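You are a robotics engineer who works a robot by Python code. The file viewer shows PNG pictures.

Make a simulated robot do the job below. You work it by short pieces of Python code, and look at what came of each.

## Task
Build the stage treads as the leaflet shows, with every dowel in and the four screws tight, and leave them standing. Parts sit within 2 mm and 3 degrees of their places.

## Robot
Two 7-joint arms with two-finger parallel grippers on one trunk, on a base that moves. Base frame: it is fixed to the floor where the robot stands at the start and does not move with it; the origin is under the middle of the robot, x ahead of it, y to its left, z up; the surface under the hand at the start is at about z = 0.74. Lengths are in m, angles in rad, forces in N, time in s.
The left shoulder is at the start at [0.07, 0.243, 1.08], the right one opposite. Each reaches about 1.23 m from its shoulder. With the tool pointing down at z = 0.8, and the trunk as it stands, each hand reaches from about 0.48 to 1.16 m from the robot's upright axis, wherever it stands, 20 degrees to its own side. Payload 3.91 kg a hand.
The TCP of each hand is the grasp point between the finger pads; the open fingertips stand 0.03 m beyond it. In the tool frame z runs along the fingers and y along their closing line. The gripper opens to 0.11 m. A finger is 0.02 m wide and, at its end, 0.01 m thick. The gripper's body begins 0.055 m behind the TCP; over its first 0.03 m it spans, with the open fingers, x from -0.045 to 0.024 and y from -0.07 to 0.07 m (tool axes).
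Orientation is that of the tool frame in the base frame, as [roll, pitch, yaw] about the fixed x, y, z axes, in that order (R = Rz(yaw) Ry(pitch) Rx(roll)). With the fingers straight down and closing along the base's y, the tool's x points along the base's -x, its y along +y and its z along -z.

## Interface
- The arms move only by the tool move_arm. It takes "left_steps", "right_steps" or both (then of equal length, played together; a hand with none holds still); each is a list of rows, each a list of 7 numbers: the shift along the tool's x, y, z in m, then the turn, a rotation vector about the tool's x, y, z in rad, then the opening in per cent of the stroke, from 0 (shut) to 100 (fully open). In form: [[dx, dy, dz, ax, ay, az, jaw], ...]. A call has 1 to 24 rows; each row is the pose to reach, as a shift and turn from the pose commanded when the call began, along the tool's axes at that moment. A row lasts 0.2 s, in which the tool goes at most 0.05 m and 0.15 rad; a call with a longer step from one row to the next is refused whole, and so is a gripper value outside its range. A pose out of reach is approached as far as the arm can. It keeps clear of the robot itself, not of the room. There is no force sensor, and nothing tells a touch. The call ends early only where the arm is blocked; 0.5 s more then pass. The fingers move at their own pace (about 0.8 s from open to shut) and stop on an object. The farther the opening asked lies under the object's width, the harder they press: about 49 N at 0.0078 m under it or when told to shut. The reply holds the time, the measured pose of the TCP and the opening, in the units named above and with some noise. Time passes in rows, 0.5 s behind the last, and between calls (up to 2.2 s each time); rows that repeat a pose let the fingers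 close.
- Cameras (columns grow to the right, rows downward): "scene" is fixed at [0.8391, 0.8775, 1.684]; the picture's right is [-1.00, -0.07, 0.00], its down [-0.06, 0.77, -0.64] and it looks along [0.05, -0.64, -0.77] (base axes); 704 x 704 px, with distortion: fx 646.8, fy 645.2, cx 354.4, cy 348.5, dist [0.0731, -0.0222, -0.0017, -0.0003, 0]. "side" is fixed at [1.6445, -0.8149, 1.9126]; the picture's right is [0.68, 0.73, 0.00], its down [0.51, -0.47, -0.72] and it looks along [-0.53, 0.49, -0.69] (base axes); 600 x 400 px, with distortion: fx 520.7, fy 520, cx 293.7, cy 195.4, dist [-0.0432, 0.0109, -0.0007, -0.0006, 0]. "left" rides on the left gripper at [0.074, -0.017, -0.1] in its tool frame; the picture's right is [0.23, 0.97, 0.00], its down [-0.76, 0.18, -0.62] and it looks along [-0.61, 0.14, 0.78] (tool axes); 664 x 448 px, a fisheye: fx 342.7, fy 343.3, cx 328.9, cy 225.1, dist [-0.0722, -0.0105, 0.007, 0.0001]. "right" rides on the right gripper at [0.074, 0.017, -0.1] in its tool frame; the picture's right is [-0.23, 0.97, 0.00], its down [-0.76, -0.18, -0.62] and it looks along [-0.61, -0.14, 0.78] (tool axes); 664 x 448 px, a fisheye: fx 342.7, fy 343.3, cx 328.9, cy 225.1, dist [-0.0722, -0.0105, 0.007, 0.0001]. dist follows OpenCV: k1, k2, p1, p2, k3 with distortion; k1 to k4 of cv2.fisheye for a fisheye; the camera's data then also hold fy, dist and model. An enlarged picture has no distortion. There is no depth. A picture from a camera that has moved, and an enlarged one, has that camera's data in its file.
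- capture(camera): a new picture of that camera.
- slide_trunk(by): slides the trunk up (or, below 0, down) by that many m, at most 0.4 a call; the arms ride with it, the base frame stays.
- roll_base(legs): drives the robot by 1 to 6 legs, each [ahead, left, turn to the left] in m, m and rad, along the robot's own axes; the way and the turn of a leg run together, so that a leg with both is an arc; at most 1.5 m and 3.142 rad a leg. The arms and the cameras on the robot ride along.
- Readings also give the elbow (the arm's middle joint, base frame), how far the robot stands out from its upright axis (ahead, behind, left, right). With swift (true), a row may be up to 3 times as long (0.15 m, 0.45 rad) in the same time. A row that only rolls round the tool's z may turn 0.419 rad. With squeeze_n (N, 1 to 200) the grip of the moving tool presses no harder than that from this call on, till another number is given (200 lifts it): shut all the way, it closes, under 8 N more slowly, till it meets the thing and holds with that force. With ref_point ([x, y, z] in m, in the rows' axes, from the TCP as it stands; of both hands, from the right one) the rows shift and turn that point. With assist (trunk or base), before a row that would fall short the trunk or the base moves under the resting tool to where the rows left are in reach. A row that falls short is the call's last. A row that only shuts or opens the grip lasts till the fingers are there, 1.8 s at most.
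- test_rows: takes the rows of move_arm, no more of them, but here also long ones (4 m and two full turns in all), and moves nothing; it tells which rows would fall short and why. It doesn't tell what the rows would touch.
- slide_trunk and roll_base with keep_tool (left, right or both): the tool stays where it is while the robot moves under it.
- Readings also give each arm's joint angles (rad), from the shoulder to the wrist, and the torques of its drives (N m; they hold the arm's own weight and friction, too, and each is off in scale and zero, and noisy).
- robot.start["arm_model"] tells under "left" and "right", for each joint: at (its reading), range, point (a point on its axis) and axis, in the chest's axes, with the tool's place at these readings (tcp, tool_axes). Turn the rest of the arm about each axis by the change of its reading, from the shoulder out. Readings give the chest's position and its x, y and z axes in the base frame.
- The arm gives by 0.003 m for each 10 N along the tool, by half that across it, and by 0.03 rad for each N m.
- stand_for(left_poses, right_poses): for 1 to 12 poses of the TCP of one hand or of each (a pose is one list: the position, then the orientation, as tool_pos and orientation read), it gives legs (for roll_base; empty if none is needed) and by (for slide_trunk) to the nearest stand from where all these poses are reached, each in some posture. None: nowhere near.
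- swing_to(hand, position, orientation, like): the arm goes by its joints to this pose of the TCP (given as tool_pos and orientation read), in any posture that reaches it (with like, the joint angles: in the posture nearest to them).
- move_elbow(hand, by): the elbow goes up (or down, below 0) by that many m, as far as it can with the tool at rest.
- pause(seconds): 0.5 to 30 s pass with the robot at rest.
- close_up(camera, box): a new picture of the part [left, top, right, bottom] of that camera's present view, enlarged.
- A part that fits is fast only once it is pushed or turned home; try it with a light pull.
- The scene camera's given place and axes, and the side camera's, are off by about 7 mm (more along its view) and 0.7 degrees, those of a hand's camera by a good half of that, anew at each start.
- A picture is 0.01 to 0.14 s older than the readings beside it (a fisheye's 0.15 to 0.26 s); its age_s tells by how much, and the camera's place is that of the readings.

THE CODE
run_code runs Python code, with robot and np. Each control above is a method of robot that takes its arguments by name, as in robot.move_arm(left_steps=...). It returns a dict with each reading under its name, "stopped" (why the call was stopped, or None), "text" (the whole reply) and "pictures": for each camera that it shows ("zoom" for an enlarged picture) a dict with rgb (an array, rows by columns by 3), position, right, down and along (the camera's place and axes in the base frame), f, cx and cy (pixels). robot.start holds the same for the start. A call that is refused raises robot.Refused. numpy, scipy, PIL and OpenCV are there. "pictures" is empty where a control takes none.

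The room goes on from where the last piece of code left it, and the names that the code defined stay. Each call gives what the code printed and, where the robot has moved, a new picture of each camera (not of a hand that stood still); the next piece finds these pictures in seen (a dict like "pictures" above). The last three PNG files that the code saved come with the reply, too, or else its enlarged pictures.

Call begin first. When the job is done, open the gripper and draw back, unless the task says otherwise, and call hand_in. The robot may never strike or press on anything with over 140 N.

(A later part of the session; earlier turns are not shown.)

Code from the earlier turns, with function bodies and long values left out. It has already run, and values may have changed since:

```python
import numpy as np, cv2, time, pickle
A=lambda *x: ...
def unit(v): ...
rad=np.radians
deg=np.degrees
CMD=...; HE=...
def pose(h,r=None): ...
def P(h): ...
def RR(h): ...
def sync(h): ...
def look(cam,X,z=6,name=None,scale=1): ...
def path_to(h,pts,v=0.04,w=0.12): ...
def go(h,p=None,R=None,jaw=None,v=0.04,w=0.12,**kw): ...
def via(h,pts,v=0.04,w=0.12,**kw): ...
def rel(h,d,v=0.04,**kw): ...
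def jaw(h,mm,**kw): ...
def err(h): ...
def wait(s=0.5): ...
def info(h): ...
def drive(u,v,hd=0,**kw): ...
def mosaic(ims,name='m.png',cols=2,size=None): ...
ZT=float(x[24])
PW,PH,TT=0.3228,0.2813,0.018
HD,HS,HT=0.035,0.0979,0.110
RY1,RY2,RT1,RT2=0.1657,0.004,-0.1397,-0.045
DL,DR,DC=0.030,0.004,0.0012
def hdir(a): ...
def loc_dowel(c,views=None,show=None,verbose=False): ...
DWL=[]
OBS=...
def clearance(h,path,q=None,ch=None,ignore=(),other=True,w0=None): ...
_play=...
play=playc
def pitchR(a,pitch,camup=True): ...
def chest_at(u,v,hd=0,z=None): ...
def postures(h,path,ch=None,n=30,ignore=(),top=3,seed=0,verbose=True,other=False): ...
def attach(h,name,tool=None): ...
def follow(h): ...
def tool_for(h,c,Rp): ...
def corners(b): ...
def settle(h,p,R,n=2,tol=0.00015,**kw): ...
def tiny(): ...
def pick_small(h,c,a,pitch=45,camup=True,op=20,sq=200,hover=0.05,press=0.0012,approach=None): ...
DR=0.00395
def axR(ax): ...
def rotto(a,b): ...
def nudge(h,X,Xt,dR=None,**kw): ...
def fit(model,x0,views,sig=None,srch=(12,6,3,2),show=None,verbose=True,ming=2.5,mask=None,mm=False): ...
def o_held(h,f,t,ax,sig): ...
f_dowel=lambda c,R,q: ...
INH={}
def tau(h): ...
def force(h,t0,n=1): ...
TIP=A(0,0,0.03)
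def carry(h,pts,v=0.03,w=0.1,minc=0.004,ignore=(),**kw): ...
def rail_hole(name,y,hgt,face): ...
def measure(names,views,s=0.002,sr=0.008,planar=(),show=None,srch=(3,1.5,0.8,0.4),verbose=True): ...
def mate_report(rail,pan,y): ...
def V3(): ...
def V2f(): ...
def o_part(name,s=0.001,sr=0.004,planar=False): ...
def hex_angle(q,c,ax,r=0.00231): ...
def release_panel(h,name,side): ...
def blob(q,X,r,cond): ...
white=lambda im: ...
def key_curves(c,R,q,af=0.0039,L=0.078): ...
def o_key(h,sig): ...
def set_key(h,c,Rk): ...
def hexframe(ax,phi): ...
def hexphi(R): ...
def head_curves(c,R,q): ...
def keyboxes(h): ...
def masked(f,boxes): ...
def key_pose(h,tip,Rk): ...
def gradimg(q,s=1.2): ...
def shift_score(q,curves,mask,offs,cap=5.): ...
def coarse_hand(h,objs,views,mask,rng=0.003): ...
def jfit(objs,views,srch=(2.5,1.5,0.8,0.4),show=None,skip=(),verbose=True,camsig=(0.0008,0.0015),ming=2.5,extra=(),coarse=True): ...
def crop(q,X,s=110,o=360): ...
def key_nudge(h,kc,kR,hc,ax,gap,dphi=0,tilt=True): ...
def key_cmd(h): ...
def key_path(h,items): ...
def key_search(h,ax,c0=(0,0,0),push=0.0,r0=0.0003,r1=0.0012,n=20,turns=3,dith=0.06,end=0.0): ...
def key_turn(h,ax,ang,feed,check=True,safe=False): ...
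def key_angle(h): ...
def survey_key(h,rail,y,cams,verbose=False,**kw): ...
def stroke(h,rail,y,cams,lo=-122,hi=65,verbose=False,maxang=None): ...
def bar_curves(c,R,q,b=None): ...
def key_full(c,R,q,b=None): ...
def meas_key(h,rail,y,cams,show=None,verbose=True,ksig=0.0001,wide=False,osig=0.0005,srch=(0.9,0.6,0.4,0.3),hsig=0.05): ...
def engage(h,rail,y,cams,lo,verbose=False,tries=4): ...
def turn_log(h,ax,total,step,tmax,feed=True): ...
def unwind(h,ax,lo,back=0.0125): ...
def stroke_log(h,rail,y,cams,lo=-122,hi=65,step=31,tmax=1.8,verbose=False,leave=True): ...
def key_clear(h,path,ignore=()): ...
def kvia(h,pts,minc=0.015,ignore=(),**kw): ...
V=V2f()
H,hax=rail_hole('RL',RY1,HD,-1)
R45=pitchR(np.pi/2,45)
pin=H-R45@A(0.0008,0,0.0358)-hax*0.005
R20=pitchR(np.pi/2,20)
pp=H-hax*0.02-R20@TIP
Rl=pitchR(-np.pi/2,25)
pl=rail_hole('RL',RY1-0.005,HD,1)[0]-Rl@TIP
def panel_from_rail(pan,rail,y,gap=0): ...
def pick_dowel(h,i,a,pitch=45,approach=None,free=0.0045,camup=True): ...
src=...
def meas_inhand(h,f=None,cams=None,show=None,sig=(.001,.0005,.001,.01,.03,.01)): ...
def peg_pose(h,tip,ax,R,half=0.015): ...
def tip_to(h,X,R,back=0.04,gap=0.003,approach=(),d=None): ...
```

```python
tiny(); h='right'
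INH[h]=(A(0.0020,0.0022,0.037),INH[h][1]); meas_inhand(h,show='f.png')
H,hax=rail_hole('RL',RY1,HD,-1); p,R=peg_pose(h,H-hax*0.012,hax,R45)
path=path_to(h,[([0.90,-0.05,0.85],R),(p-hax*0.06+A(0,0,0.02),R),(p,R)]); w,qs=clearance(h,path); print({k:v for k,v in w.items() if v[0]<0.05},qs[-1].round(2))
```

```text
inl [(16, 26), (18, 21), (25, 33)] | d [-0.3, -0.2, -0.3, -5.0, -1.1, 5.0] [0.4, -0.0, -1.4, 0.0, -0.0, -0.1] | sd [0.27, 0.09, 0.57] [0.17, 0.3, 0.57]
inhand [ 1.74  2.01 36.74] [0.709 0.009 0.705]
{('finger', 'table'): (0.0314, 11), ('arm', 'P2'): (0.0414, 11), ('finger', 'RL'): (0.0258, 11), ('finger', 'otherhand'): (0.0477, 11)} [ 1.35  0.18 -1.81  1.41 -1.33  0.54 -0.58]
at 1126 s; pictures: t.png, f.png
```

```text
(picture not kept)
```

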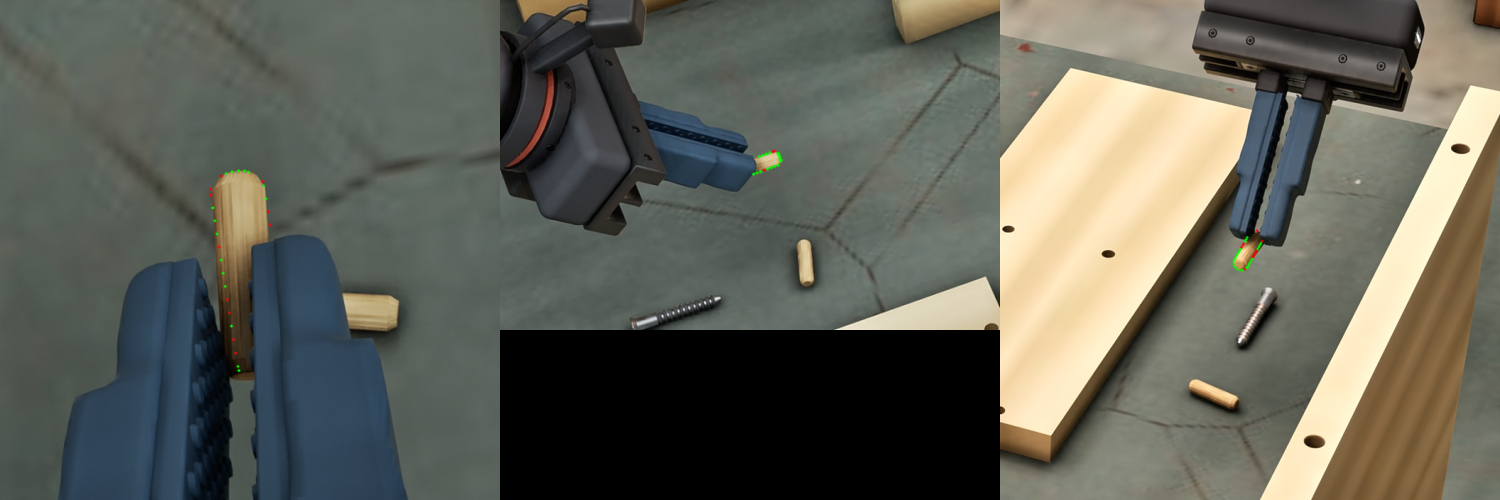

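```python
tiny()
FY={'left':-0.0008,'right':0.002}
play({h:path[:8]}); info(h); w,qs=clearance(h,path[8:]); print({k:v for k,v in w.items() if v[0]<0.05}); play({h:path[8:]}); info(h)
src='''
def peg_view(h,f,half,parts,hole,cams,wide=True,show=None,sig=(.0003,.0002,.0003,.005,.01,.005),psig=(0.0005,0.001),verbose=True,z=4.5,planar=True,srch=(2.0,1.2,0.7,0.4)):
    t,ax=INH[h]; p,R=pose(h); H,hax=hole(); X=(p+R@(t+ax*half)+H)/2
    V=[look(c,X,z if c in HE else 6) for c in cams]+([look(h,H,1.6)] if wide else [])
    r=jfit([o_held(h,f,t,ax,sig)]+[o_part(n,*psig,planar=planar) for n in parts],V,show=show,srch=srch,verbose=verbose)
    for n,(c,Rp) in zip(parts,r[1:]): OBS[n]=(c,Rp,OBS[n][2])
    dc,dR=r[0]; pt,Rt=jfit.tool[h]; INH[h]=(Rt.T@(dc-pt),Rt.T@dR[:,2]); H,hax=hole(); tip=dc+dR[:,2]*half; peg_view.V=V
    print('tip-hole',((tip-H)*1000).round(2),'axis err',(np.cross(hax,dR[:,2])*1000).round(0),'inhand',(INH[h][0]*1000).round(1))
    return tip,dR[:,2],H,hax
'''
exec(src); open('/workdir/runs/start0/lib3.py','a').write(src)
hole=lambda:rail_hole('RL',RY1,HD,-1)
tip,dax,H,hax=peg_view(h,f_dowel,0.015,['RL'],hole,[h,'scene'],show='f.png')
```

```text
right p [0.8974 0.0896 0.8298] z [-0.005  0.701 -0.713] x [-0.002  0.713  0.701] w 6.1 err [-4.4 -1.2  0.3] [-4.  2. -4.] q [ 1.4   0.42 -1.8   1.62 -1.32  0.57 -0.62] elb [ 0.7  -0.49  1.12]
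{('finger', 'table'): (0.0314, 3), ('arm', 'P2'): (0.0425, 3), ('finger', 'RL'): (0.0258, 3), ('finger', 'otherhand'): (0.0475, 3)}
right p [0.8992 0.2176 0.7994] z [-0.007  0.702 -0.712] x [-0.007  0.712  0.702] w 6.1 err [-3.5 -3.6  0.3] [-3.  0.  0.] q [ 1.36  0.19 -1.82  1.43 -1.36  0.53 -0.56] elb [ 0.73 -0.37  1.1 ]
inl [(95, 115), (75, 75), (177, 204)] | d [0.0, -0.1, -0.0, -0.4, -0.1, 0.4] [-0.3, 0.2, 0.0, 0.0, 0.0, 0.3] [0.2, -0.3, 0.2, 0.0, -0.4, -0.6] | sd [0.14, 0.07, 0.28] [0.08, 0.12, 0.01] [0.1, 0.18, 0.12]
tip-hole [ -3.09 -16.27   0.39] axis err [-3. -0. -1.] inhand [ 1.8  1.9 36.7]
at 1130 s; pictures: scene, right, side, t.png, f.png
```

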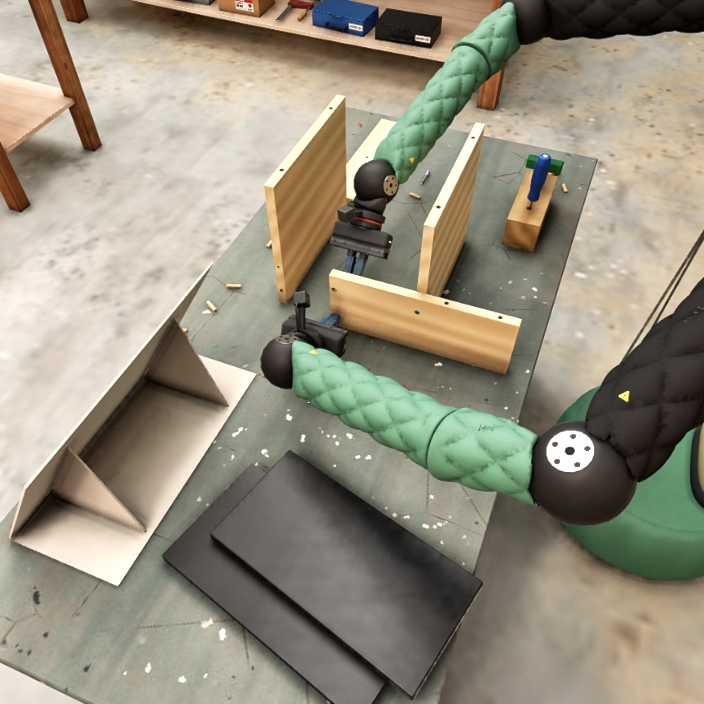

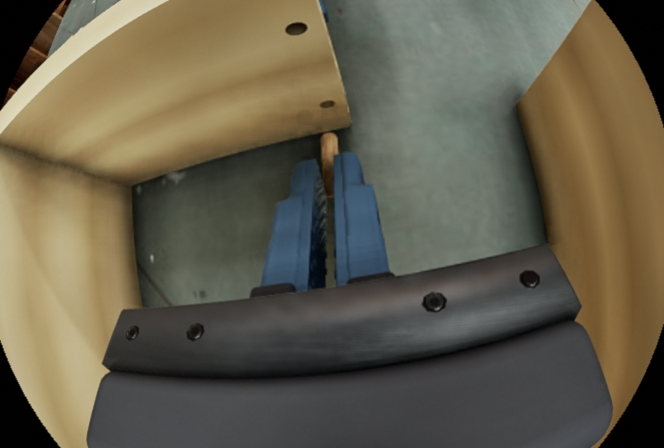

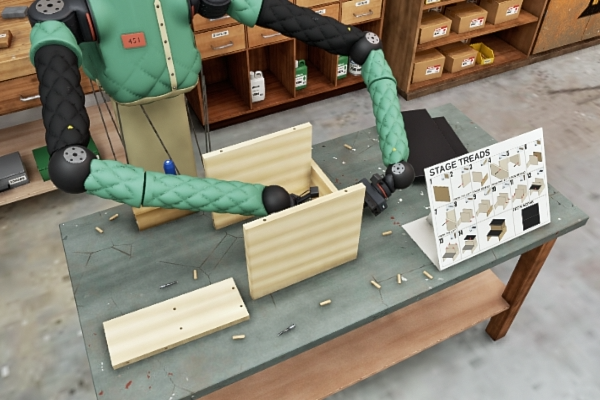

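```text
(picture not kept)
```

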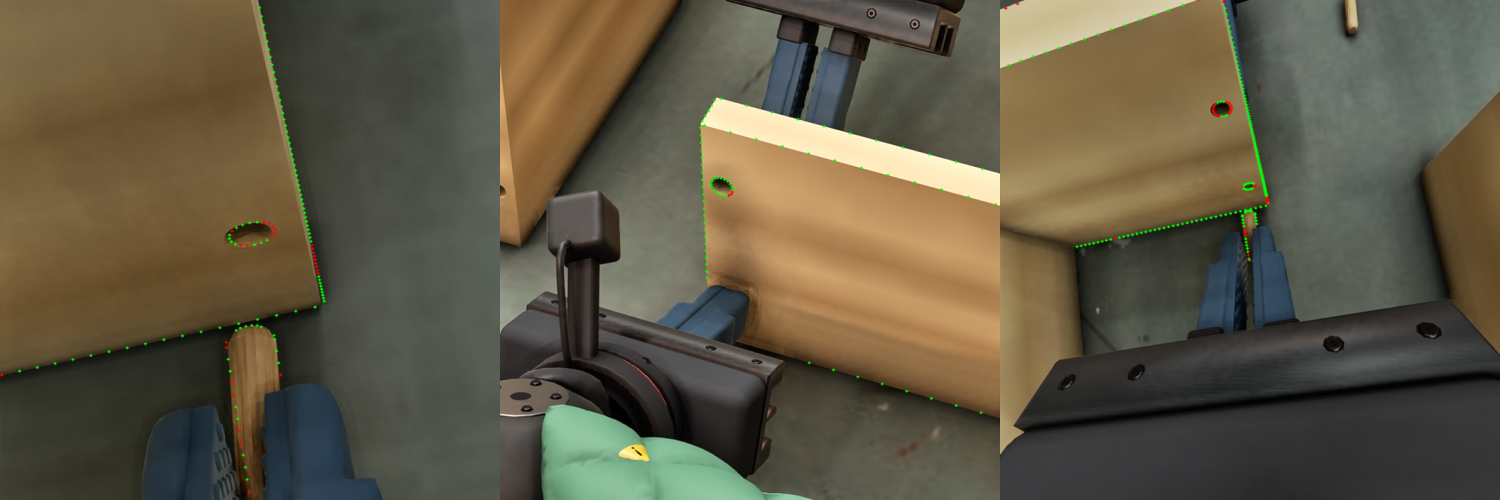

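```python
tiny()
lead=lambda h:P(h)+RR(h)@A(0.0096,0,0.03)
g=lead('left')[1]-rail_hole('RL',RY1,HD,1)[0][1]; print('left gap',g); rel('left',[0,-(g-0.0008),0],safe=False); print(lead('left')[1]-rail_hole('RL',RY1,HD,1)[0][1])
for gap in(0.004,0.002):
    nudge(h,tip,H-hax*gap,rotto(dax,hax),v=0.006); tip,dax,H,hax=peg_view(h,f_dowel,0.015,['RL'],hole,[h,'scene'],show='f.png')
```

```text
left gap 0.0036429693898289983
0.0015747920856227782
inl [(123, 149), (74, 75), (205, 225)] | d [0.0, -0.1, -0.0, -0.1, 0.2, 0.1] [-0.0, 0.0, 0.0, 0.0, 0.0, 0.2] [-1.1, 0.9, 0.1, -0.6, -0.3, -0.4] | sd [0.14, 0.07, 0.28] [0.08, 0.12, 0.01] [0.09, 0.12, 0.08]
tip-hole [ 0.6  -2.98  0.42] axis err [-5. -0. -1.] inhand [ 1.8  1.8 36.7]
inl [(117, 134), (74, 75), (198, 218)] | d [-0.0, -0.0, -0.0, -0.2, -0.0, 0.2] [0.0, -0.0, 0.0, 0.0, 0.0, -0.3] [1.0, -1.9, 1.4, -1.4, 0.6, 0.9] | sd [0.14, 0.07, 0.27] [0.08, 0.12, 0.01] [0.09, 0.13, 0.09]
tip-hole [-0.01 -2.3   0.53] axis err [ 3. -0. -2.] inhand [ 1.8  1.8 36.7]
at 1133 s; pictures: scene, right, side, t.png, f.png
```

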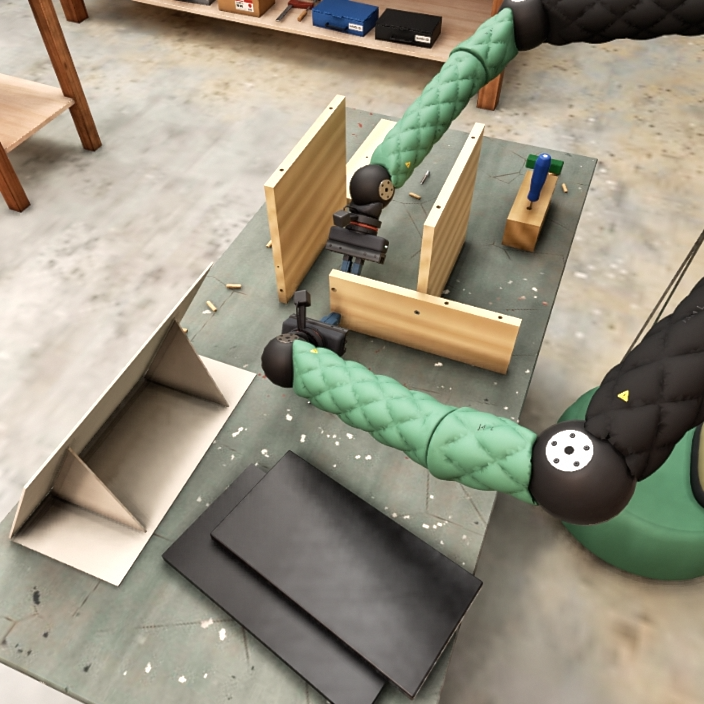

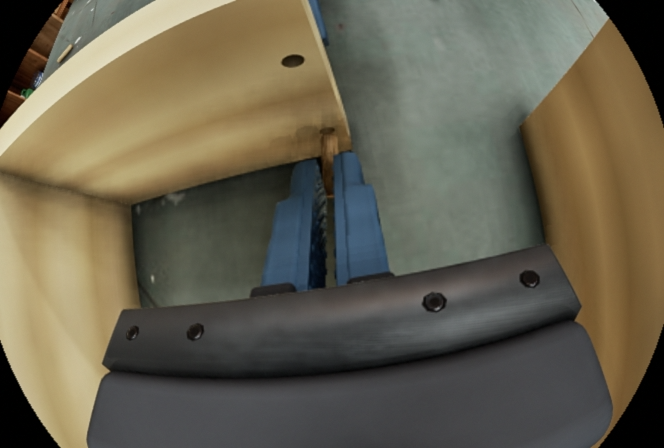

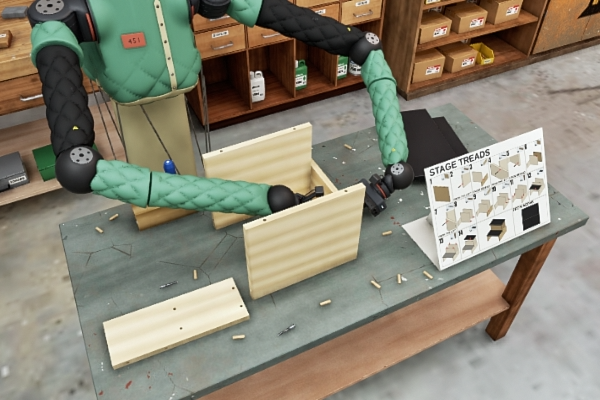

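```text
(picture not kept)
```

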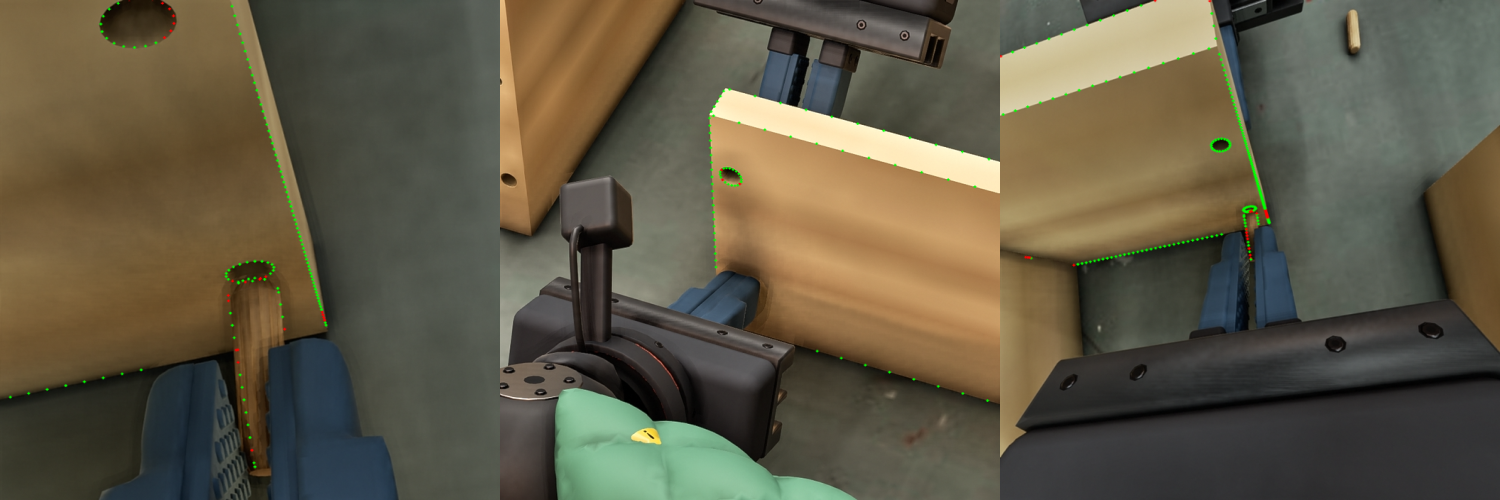

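```python
tiny()
src='''
def press2(h,d,steps,other,fmax=45,maxadv=1,stall=None,gain=0.9,verbose=True):
    """h pushes along d; the other hand's command is moved against it so that it stays in place"""
    d=unit(d); p0=P(h); o0=P(other); c0=CMD[h][0].copy(); oc0=CMD[other][0].copy(); t0=tau(h); t1=tau(other); s=0; so=0; out=[]; press2.log=[]; adv=oa=0
    for st in steps:
        s+=st; _play({h:[(c0+d*s,CMD[h][1],None)],other:[(oc0-d*so,CMD[other][1],None)]},check=False)
        adv=(P(h)-p0)@d; oa=(P(other)-o0)@d; F=force(h,t0)@d; Fo=-force(other,t1)@d; so=max(0,so+gain*oa)
        out.append('%.0f:%.1f/%.1f(%.0f,%.0fN)'%(s*1000,adv*1000,oa*1000,F,Fo)); press2.log.append((s,adv,oa,F,Fo))
        if max(F,Fo)>fmax or adv-oa>maxadv: break
    if verbose: print(' '.join(out),'lateral',((P(h)-p0-d*adv)*1000).round(1))
    press2.c0=(c0,oc0,s,so); return adv,oa,s-adv
def unload2(h,other,d,extra=0.0):
    d=unit(d); c0,oc0,s,so=press2.c0; l=press2.log[-1]; lag=max(l[0]-l[1],0); ol=max(-(CMD[other][0]-oc0)@d+l[2],0); n=4
    _play({h:[(CMD[h][0]-d*(lag+extra)*i/n,CMD[h][1],None) for i in range(1,n+1)],other:[(CMD[other][0]+d*(ol+extra)*i/n,CMD[other][1],None) for i in range(1,n+1)]},check=False)
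'''
exec(src); open('/workdir/runs/start0/lib3.py','a').write(src)
nudge(h,tip,H-hax*0.0015,v=0.004)
press2(h,hax,[0.0015]*4+[0.002]*6,'left',fmax=30)
mosaic([look('right',H,4.5),look('left',H,2),look('scene',H,4)],'m.png',3,520)
```

```text
2:0.5/-0.0(2,1N) 3:2.5/-0.0(1,2N) 5:2.5/-0.0(4,-0N) 6:3.5/0.2(5,0N) 8:4.8/0.3(7,3N) 10:7.2/-0.4(9,4N) 12:8.9/-0.1(10,5N) 14:8.9/1.4(12,8N) 16:11.1/1.6(14,9N) 18:11.9/1.9(17,12N) lateral [2.  0.  2.5]
at 1139 s; pictures: scene, right, side, t.png, m.png
```

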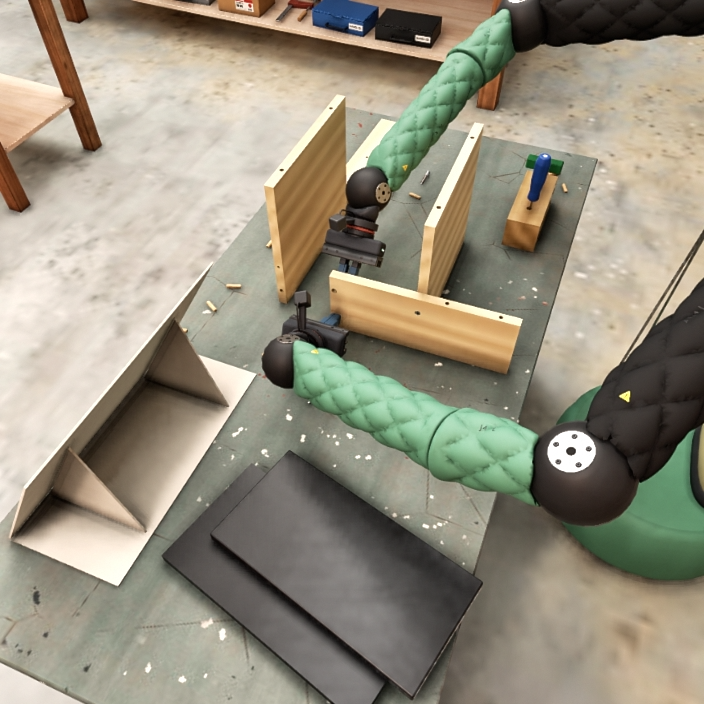

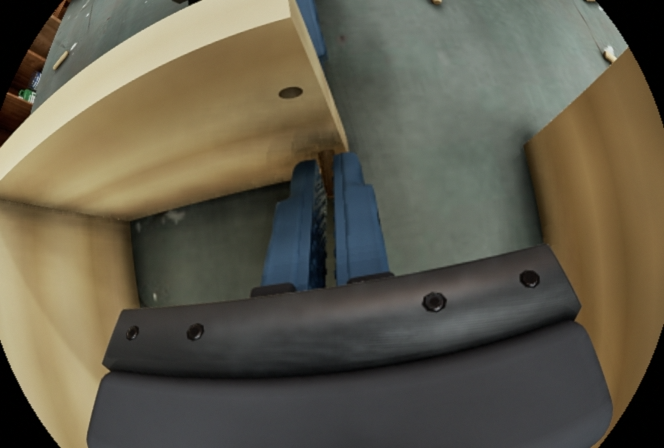

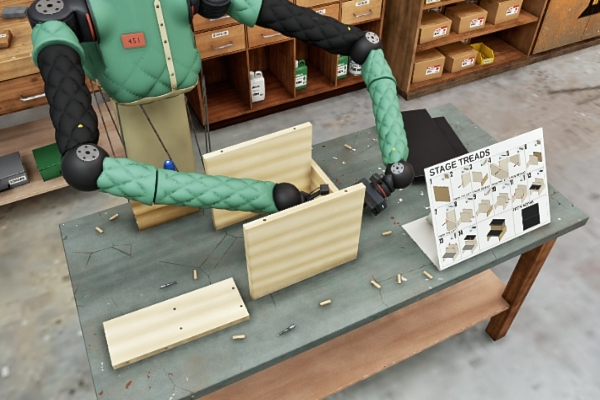

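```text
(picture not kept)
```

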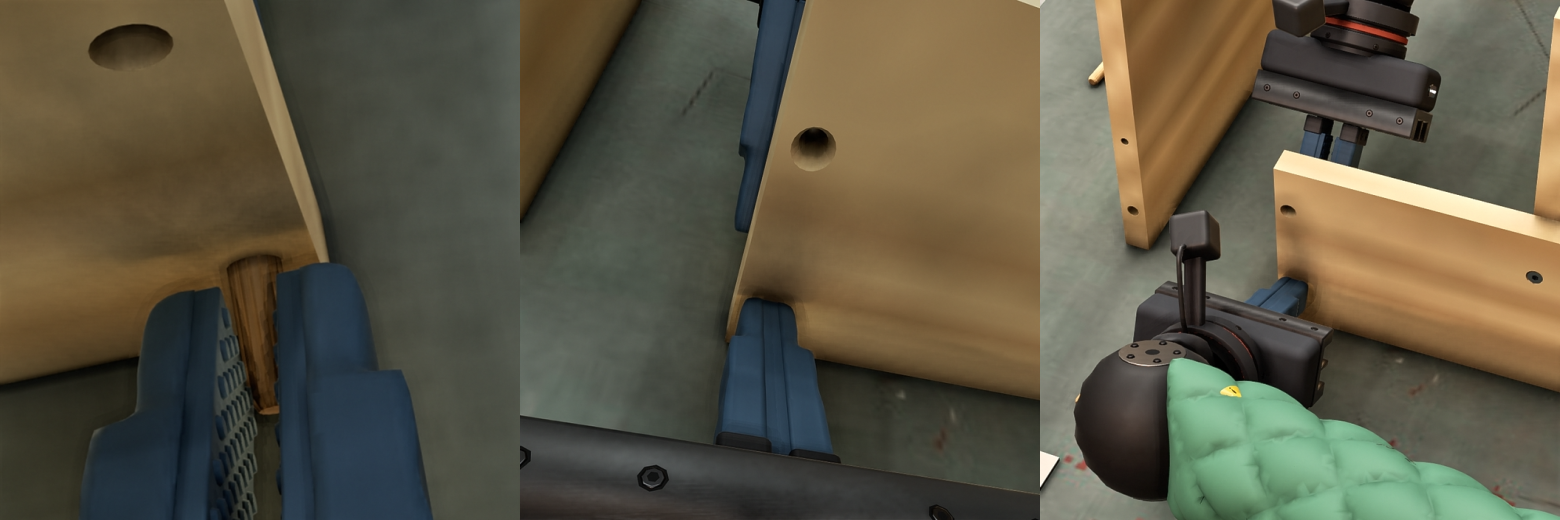

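```python
tiny(); print(err('right'),err('left'))
unload2(h,'left',hax); print(err('right'),err('left'))
jaw(h,22,safe=False); rel(h,-hax*0.012+A(0,0,0.02),v=0.01,safe=False)
src='''
def meas_dowel(part,hole,out,cams,show=None,z=4.5,wide=None,osig=0.003,planar=True,psig=(0.001,0.003)):
    H,hax=hole(); V=[look(c,H-hax*out/2,z if c in HE else 6) for c in cams]+([look(wide,H,1.6)] if wide else [])
    (c,Rp),=jfit([o_part(part,*psig,planar=planar)],V,verbose=False,srch=(3,1.5,0.8,0.4)); OBS[part]=(c,Rp,OBS[part][2]); H,hax=hole(); Ra=axR(hax)
    best=None
    for o0 in out+A(-1,0,1)*osig:
        o=dict(f=f_dowel,c=H-hax*(o0-0.015),R=Ra,B=Ra,sig=[.0003,.0003,osig,.02,.02,1e-5]); op=o_part(part,0.0003,0.001,planar=planar); op['name']=None
        r=jfit([o,op],V,verbose=False,srch=(2,1.2,0.7,0.4)); sc=sum(a for a,b in fit.inl)
        if best is None or sc>best[0]: best=(sc,o0,r,fit.inl)
    if show: o['c']=H-hax*(best[1]-0.015); jfit([o,op],V,verbose=False,srch=(2,1.2,0.7,0.4),show=show)
    (dc,dR),(c,Rp)=best[2]; OBS[part]=(c,Rp,OBS[part][2]); H,hax=hole(); end=dc-dR[:,2]*0.015; o=-(end-H)@hax
    print('dowel out %.2f'%(o*1000),'lateral',((end-H+hax*o)*1000).round(2),best[3]); return o,end
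'''
exec(src); open('/workdir/runs/start0/lib3.py','a').write(src)
o,end=meas_dowel('RL',hole,0.022,['right','scene'],show='f.png',wide='right')
```

```text
(array([-1.3368, -7.8022,  3.268 ]), array([-17.3696,   3.1572,  -3.608 ])) (array([2.2695, 8.7077, 0.9259]), array([ 3.93  , -2.1942,  3.7192]))
(array([-1.4751, -1.9173,  3.0591]), array([-9.3564,  1.8045, -6.0082])) (array([2.963 , 3.8686, 0.6326]), array([ 0.9258, -1.7708, -1.1839]))
dowel out 20.56 lateral [ 0.03  0.   -0.02] [(26, 28), (74, 77), (72, 74)]
at 1141 s; pictures: scene, right, side, t.png, f.png
```

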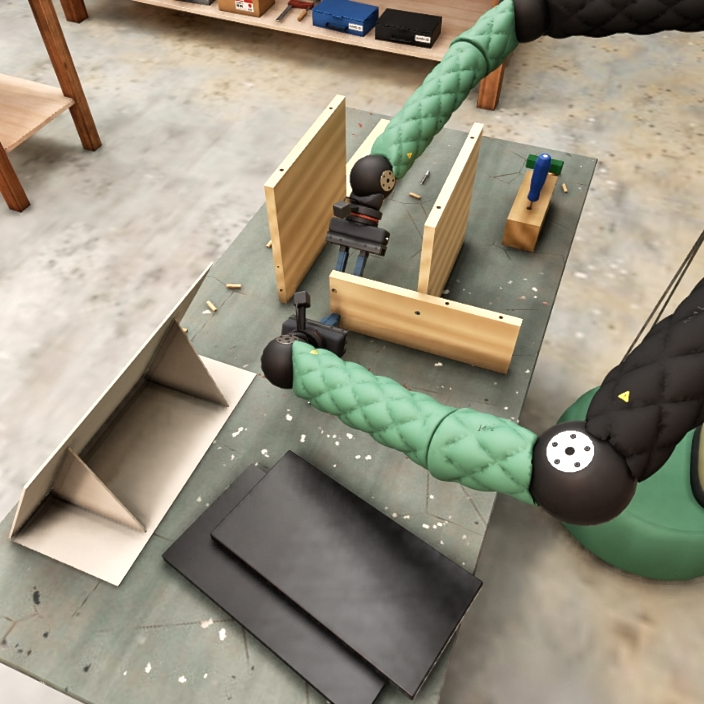

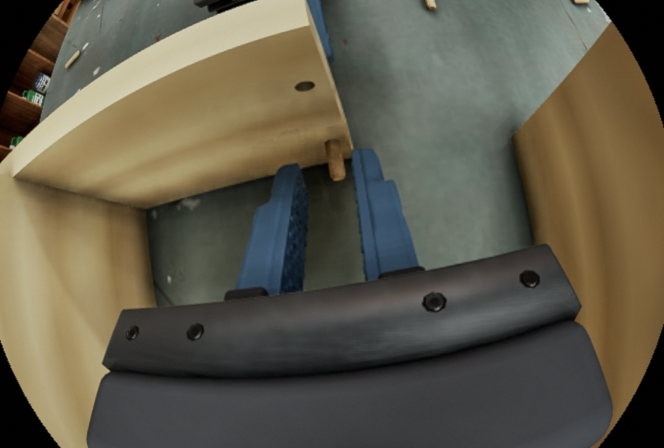

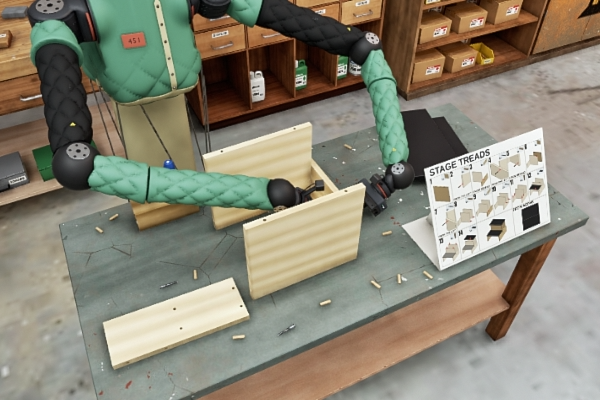

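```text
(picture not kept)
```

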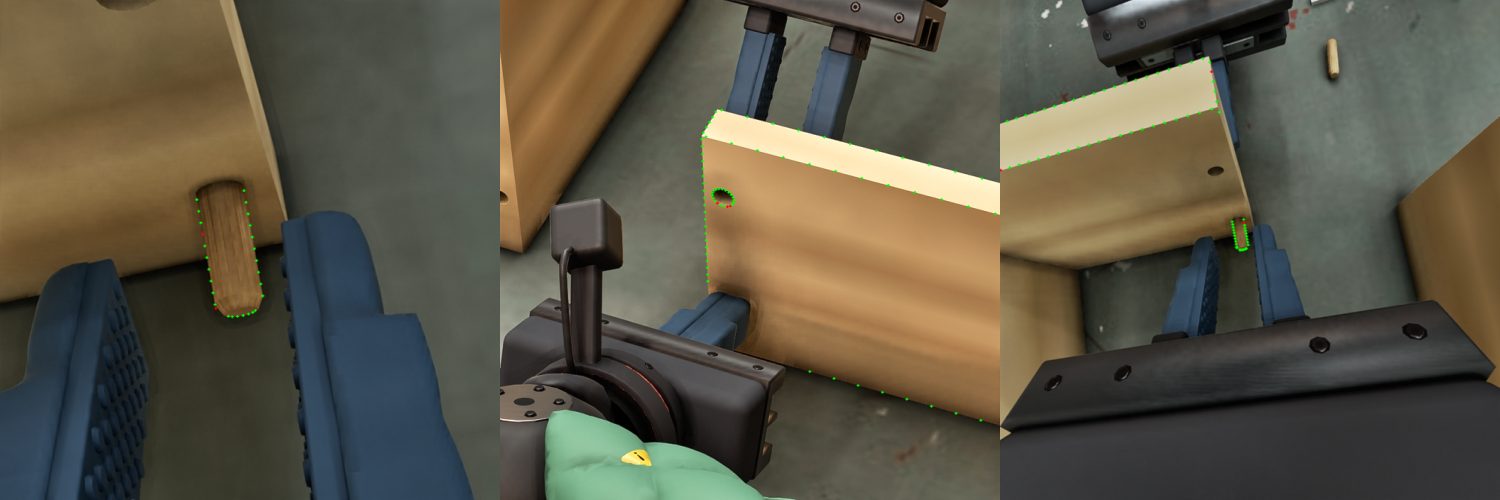

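```python
tiny()
Rp25=pitchR(np.pi/2,25); LEAD={k:A(0.0085,FY[k],0.03) for k in FY}
p=end-Rp25@LEAD[h]
via(h,[(P(h)-hax*0.02,None),(p-hax*0.015,Rp25,0)]); jaw(h,0,safe=False); sync(h); settle(h,p-hax*0.003,Rp25,2); info(h)
press2(h,hax,[0.002]*3+[0.003]*6,'left',fmax=32); ims=[look('right',H,4.5)]
unload2(h,'left',hax); rel(h,-hax*0.012+A(0,0,0.01),v=0.01,safe=False); go(h,P(h)+A(0,0.002,0.022),R45,jaw=20,touch='all')
o,end=meas_dowel('RL',hole,0.020,['right','scene'],show='f.png',wide='right'); mosaic(ims,'m.png',1,500)
```

```text
right p [0.9001 0.2239 0.7811] z [ 0.001  0.907 -0.42 ] x [-0.001  0.42   0.907] w 0.1 err [-2.6 -0.1  1.8] [ 7. -3. -3.] q [ 1.05  0.24 -1.51  1.38 -1.15  0.48 -1.03] elb [ 0.67 -0.39  0.96]
2:1.0/-0.1(0,1N) 4:1.4/-0.1(2,0N) 6:1.4/-0.0(7,-1N) 9:1.8/0.4(11,3N) 12:5.9/2.5(15,6N) 15:6.3/2.8(18,10N) 18:7.8/2.6(24,16N) 21:8.1/2.5(27,22N) 24:8.5/2.9(37,26N) lateral [ 1.8  0.  -0.7]
dowel out 17.53 lateral [ 0.    0.   -0.05] [(102, 117), (69, 76), (201, 229)]
at 1152 s; pictures: scene, right, side, t.png, f.png, m.png
```

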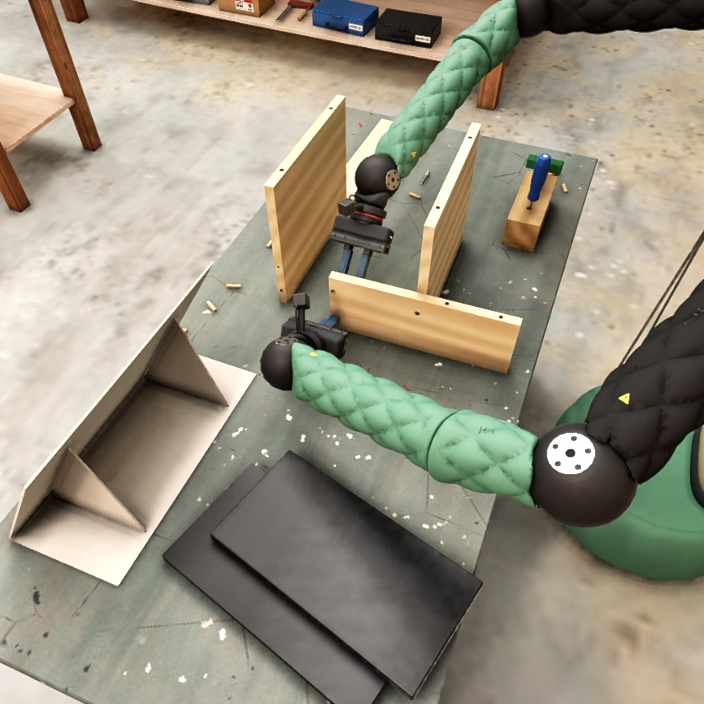

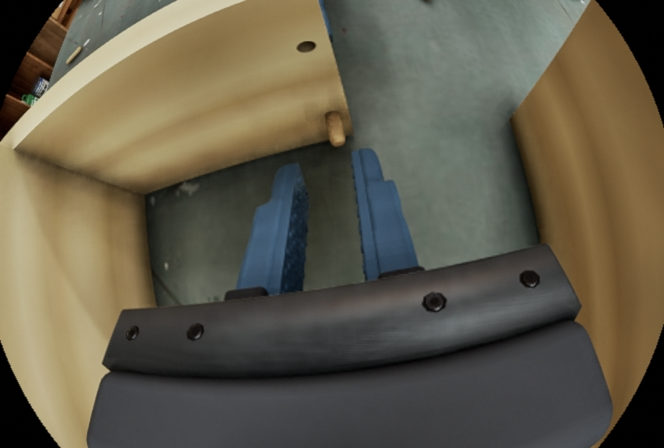

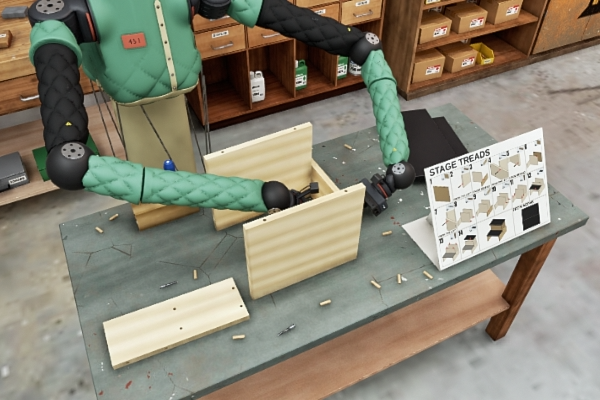

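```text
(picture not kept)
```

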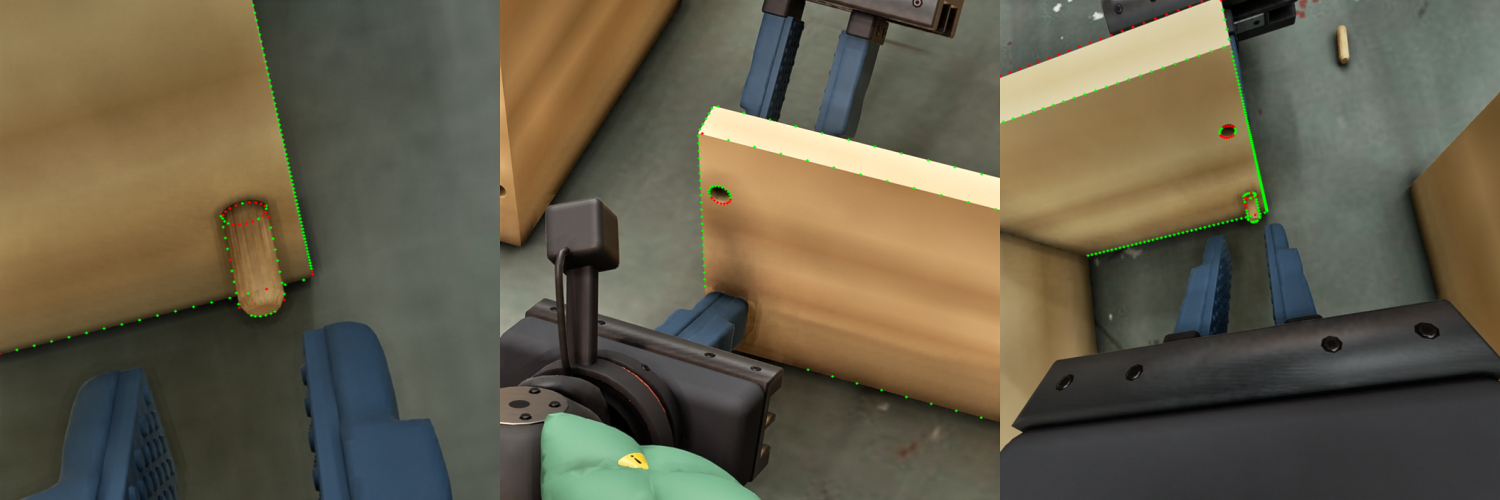

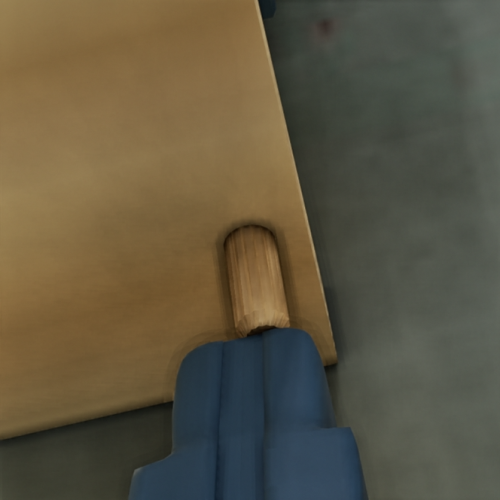

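```python
tiny()
via(h,[([0.90,0.12,0.85],None),([0.89,-0.12,0.88],None),([0.89,-0.22,1.0],None)]); rel('left',[0,0.03,0.01],touch=['RL'])
panel_from_rail('P2','RL',RY2); V=V2f(); measure(['P2','RL','P1'],V,s=0.003,sr=0.02,planar=['P1','RL'],srch=(6,3,1.5,0.8,0.4),show='f.png'); mate_report('RL','P2',RY2)
H,hax=rail_hole('RL',RY1,HD,-1); print(H,hax,OBS['P1'][:2]); info('right')
```

```text
inl [(389, 402), (386, 414)] | d [0.9, -0.7, 0.2, 0.5, -2.4, 6.0] [0.3, -0.9, 0.0, 0.0, 0.0, 4.3] [0.0, 0.1, 0.0, 0.0, 0.0, 0.4] | sd [0.08, 0.1, 0.12] [0.07, 0.08, 0.01] [0.1, 0.13, 0.01]
RL P2 rail-panel dowel [ 0.18 -0.16 -0.31] screw [ 0.33 -0.12 -0.31] yaw -1.6 z [-0.1 -0.2 -0.1 -0.2] [0.5 0.4 0.2 0.1]
[0.9037 0.2803 0.7742] [-0.0222  0.9998 -0.0015] (array([1.0264, 0.1138, 0.8801]), array([[ 0.003 , -1.    ,  0.0007],
       [ 1.    ,  0.003 , -0.0003],
       [ 0.0003,  0.0007,  1.    ]]))
right p [ 0.8861 -0.2206  1.0031] z [ 0.     0.71  -0.705] x [0.004 0.705 0.71 ] w 22.0 err [-3.9 -0.6  3.1] [ 4.  3. -3.] q [ 1.51  0.96 -1.64  1.86 -1.04  0.89 -0.92] elb [ 0.54 -0.72  1.2 ]
at 1156 s; pictures: scene, right, left, side, t.png, f.png
```

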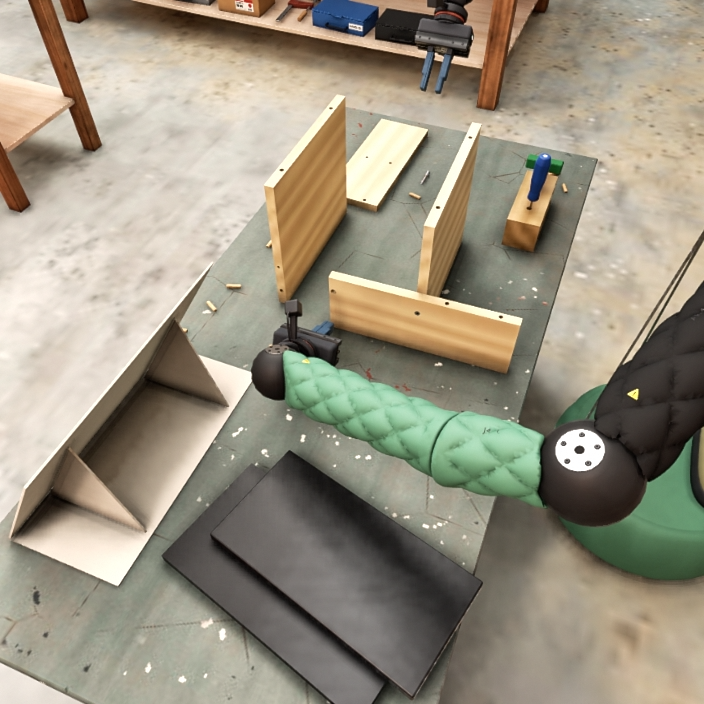

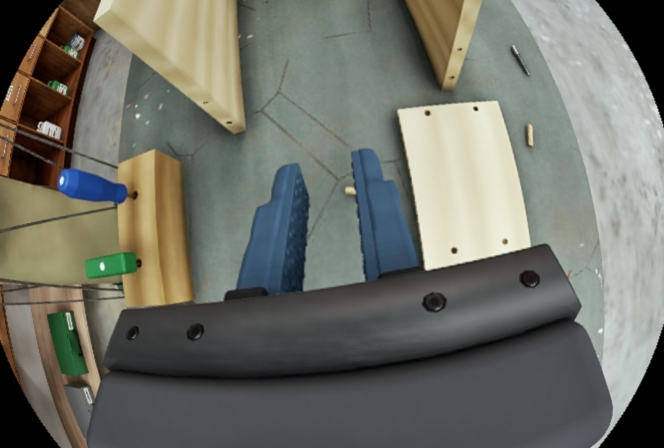

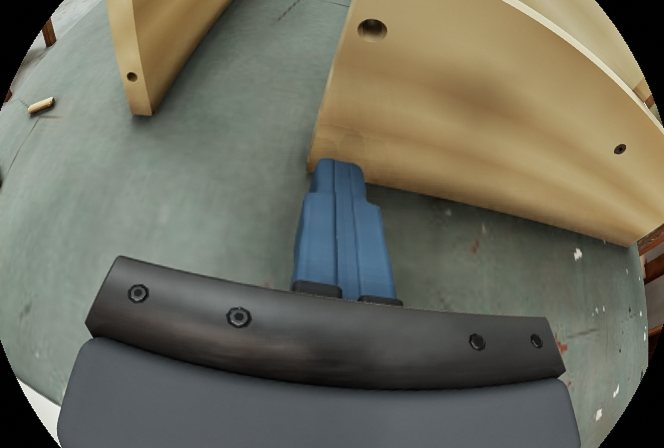

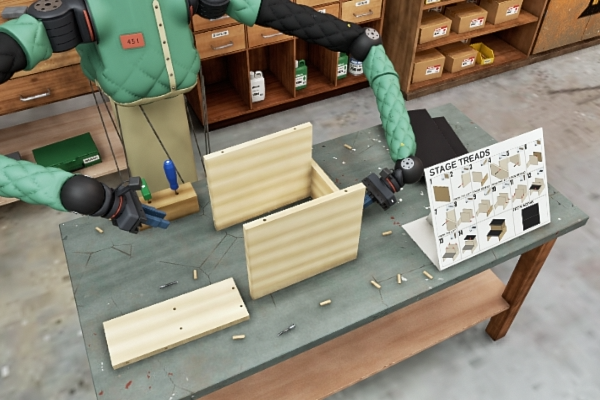

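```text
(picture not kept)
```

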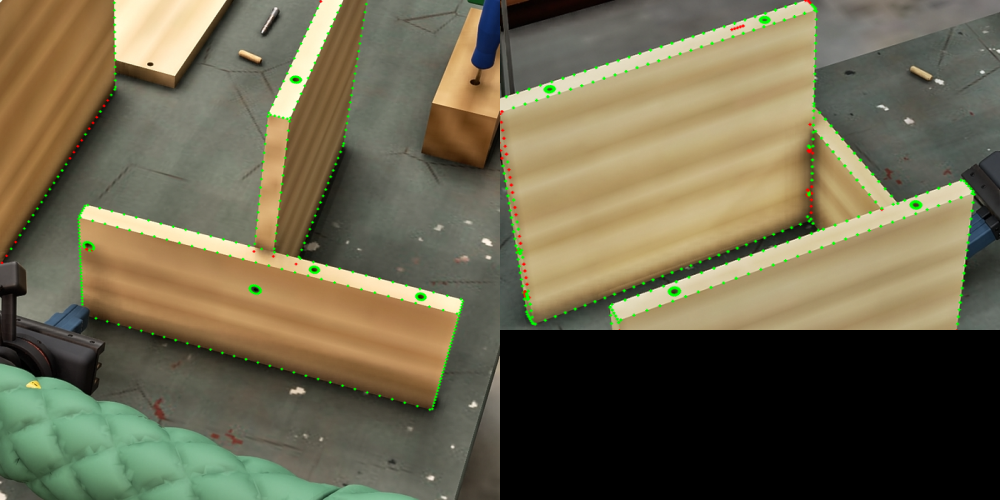

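```python
tiny()
src='''
def grip_top(h,name,side=1,depth=0.022,off=0.0,pitch=90,approach=()):
    c,R,d=OBS[name]; x=R[:,0]*np.sign(R[:,0]@A(0,side,0)); Rg=pitchR(np.arctan2(x[1],x[0]),pitch); pg=c+x*off+A(0,0,d[2]/2-depth)-Rg[:,1]*FY[h]
    via(h,list(approach)+[(pg+A(0,0,0.075),Rg,40)]); sync(h); settle(h,pg+A(0,0,0.075),Rg,1); go(h,CMD[h][0]-A(0,0,0.075),v=0.02,touch=[name]); settle(h,pg,Rg,2,tol=0.0005)
    jaw(h,0,safe=False,squeeze_n=200); sync(h); attach(h,name); info(h)
'''
exec(src); open('/workdir/runs/start0/lib3.py','a').write(src)
grip_top('right','P1',approach=[([0.93,-0.15,1.12],pitchR(np.pi/2,70))])
measure(['P1'],V2f(),planar=['P1']); attach('right','P1')
rel('right',[0,0,0.008],v=0.004,safe=False); follow('right'); measure(['P1'],V2f()); attach('right','P1'); print((corners(OBS['P1'])[::2,2]-ZT)*1000)
```

```text
right p [1.0244 0.1148 0.9983] z [ 0.003 -0.007 -1.   ] x [ 0.002  1.    -0.007] w 18.4 err [0. 0. 0.] [0. 0. 0.] q [ 1.74  0.06 -1.89  1.18 -1.31  1.35 -0.51] elb [ 0.74 -0.3   1.3 ]
inl [(4, 31), (118, 118)] | d [-3.4, 0.2, 0.0, 0.0, 0.0, 0.8] | sd [0.12, 0.13, 0.01]
inl [(41, 42), (119, 119)] | d [1.9, -0.4, -0.9, -0.1, -4.2, 0.7] | sd [0.13, 0.21, 0.35]
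[3.9641 4.0663 3.3884 3.4905]
at 1164 s; pictures: scene, right, side, t.png
```

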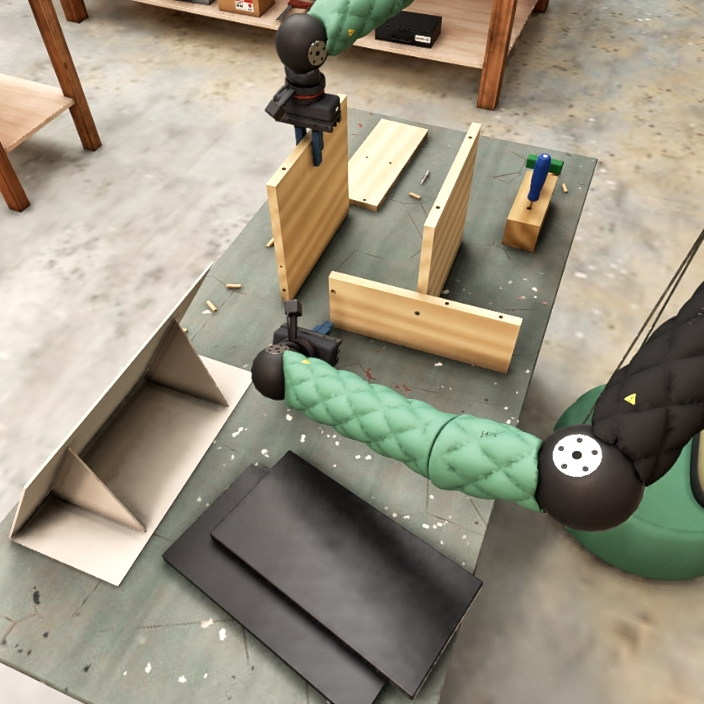

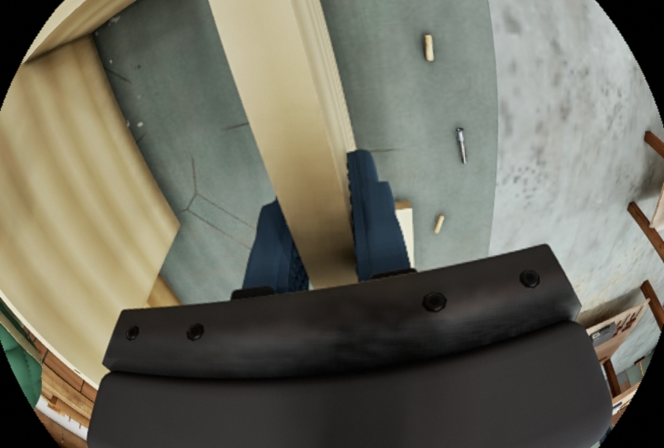

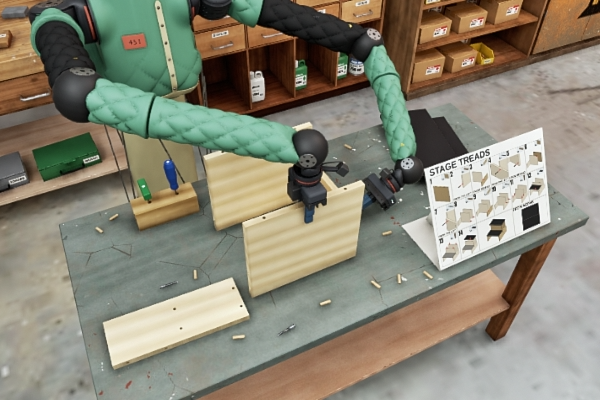

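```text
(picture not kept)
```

```python
tiny(); h='right'
def panel_goal(pan,rail,y,gap,dz=0):
    sv=OBS[pan]; panel_from_rail(pan,rail,y,gap); c,R,d=OBS[pan]; OBS[pan]=sv; return c+A(0,0,dz),R
c,R=panel_goal('P1','RL',RY1,0.030,0.026); p1,R1=tool_for(h,c,R); c,R=panel_goal('P1','RL',RY1,0.028,0.005); p2,R2=tool_for(h,c,R)
carry(h,[(P(h)+A(0,0,0.022),None),(A(1.0,p1[1],p1[2]),R1),(p1,R1),(p2,R2)],v=0.02,minc=0.002); wait(0.5); follow(h)
def VB(): 
    H,_=rail_hole('RL',RY1,HD,-1); return [look('scene',H+A(0,-0.03,0.12),3.2),look('scene',H+A(0,-0.25,0.15),3.2),look('side',H+A(0,0,0.05),5),look('side',H+A(0,-0.16,0.12),2.6)]
V=VB(); measure(['P1','RL'],V,planar=['RL'],show='f.png'); attach(h,'P1'); mate_report('RL','P1',RY1)
```

```text
inl [(287, 296), (158, 170), (157, 159), (328, 364)] | d [-1.7, 0.5, 0.9, -1.6, 1.4, -0.2] [-0.2, 0.1, 0.0, 0.0, 0.0, 0.9] | sd [0.06, 0.1, 0.11] [0.08, 0.11, 0.01]
RL P1 rail-panel dowel [ 1.37 27.26 -6.14] screw [ 0.94 27.13 -6.14] yaw 5.9 z [-0.1 -0.2 -0.1 -0.2] [7.  7.1 5.9 6. ]
at 1167 s; pictures: scene, right, side, t.png, f.png
```

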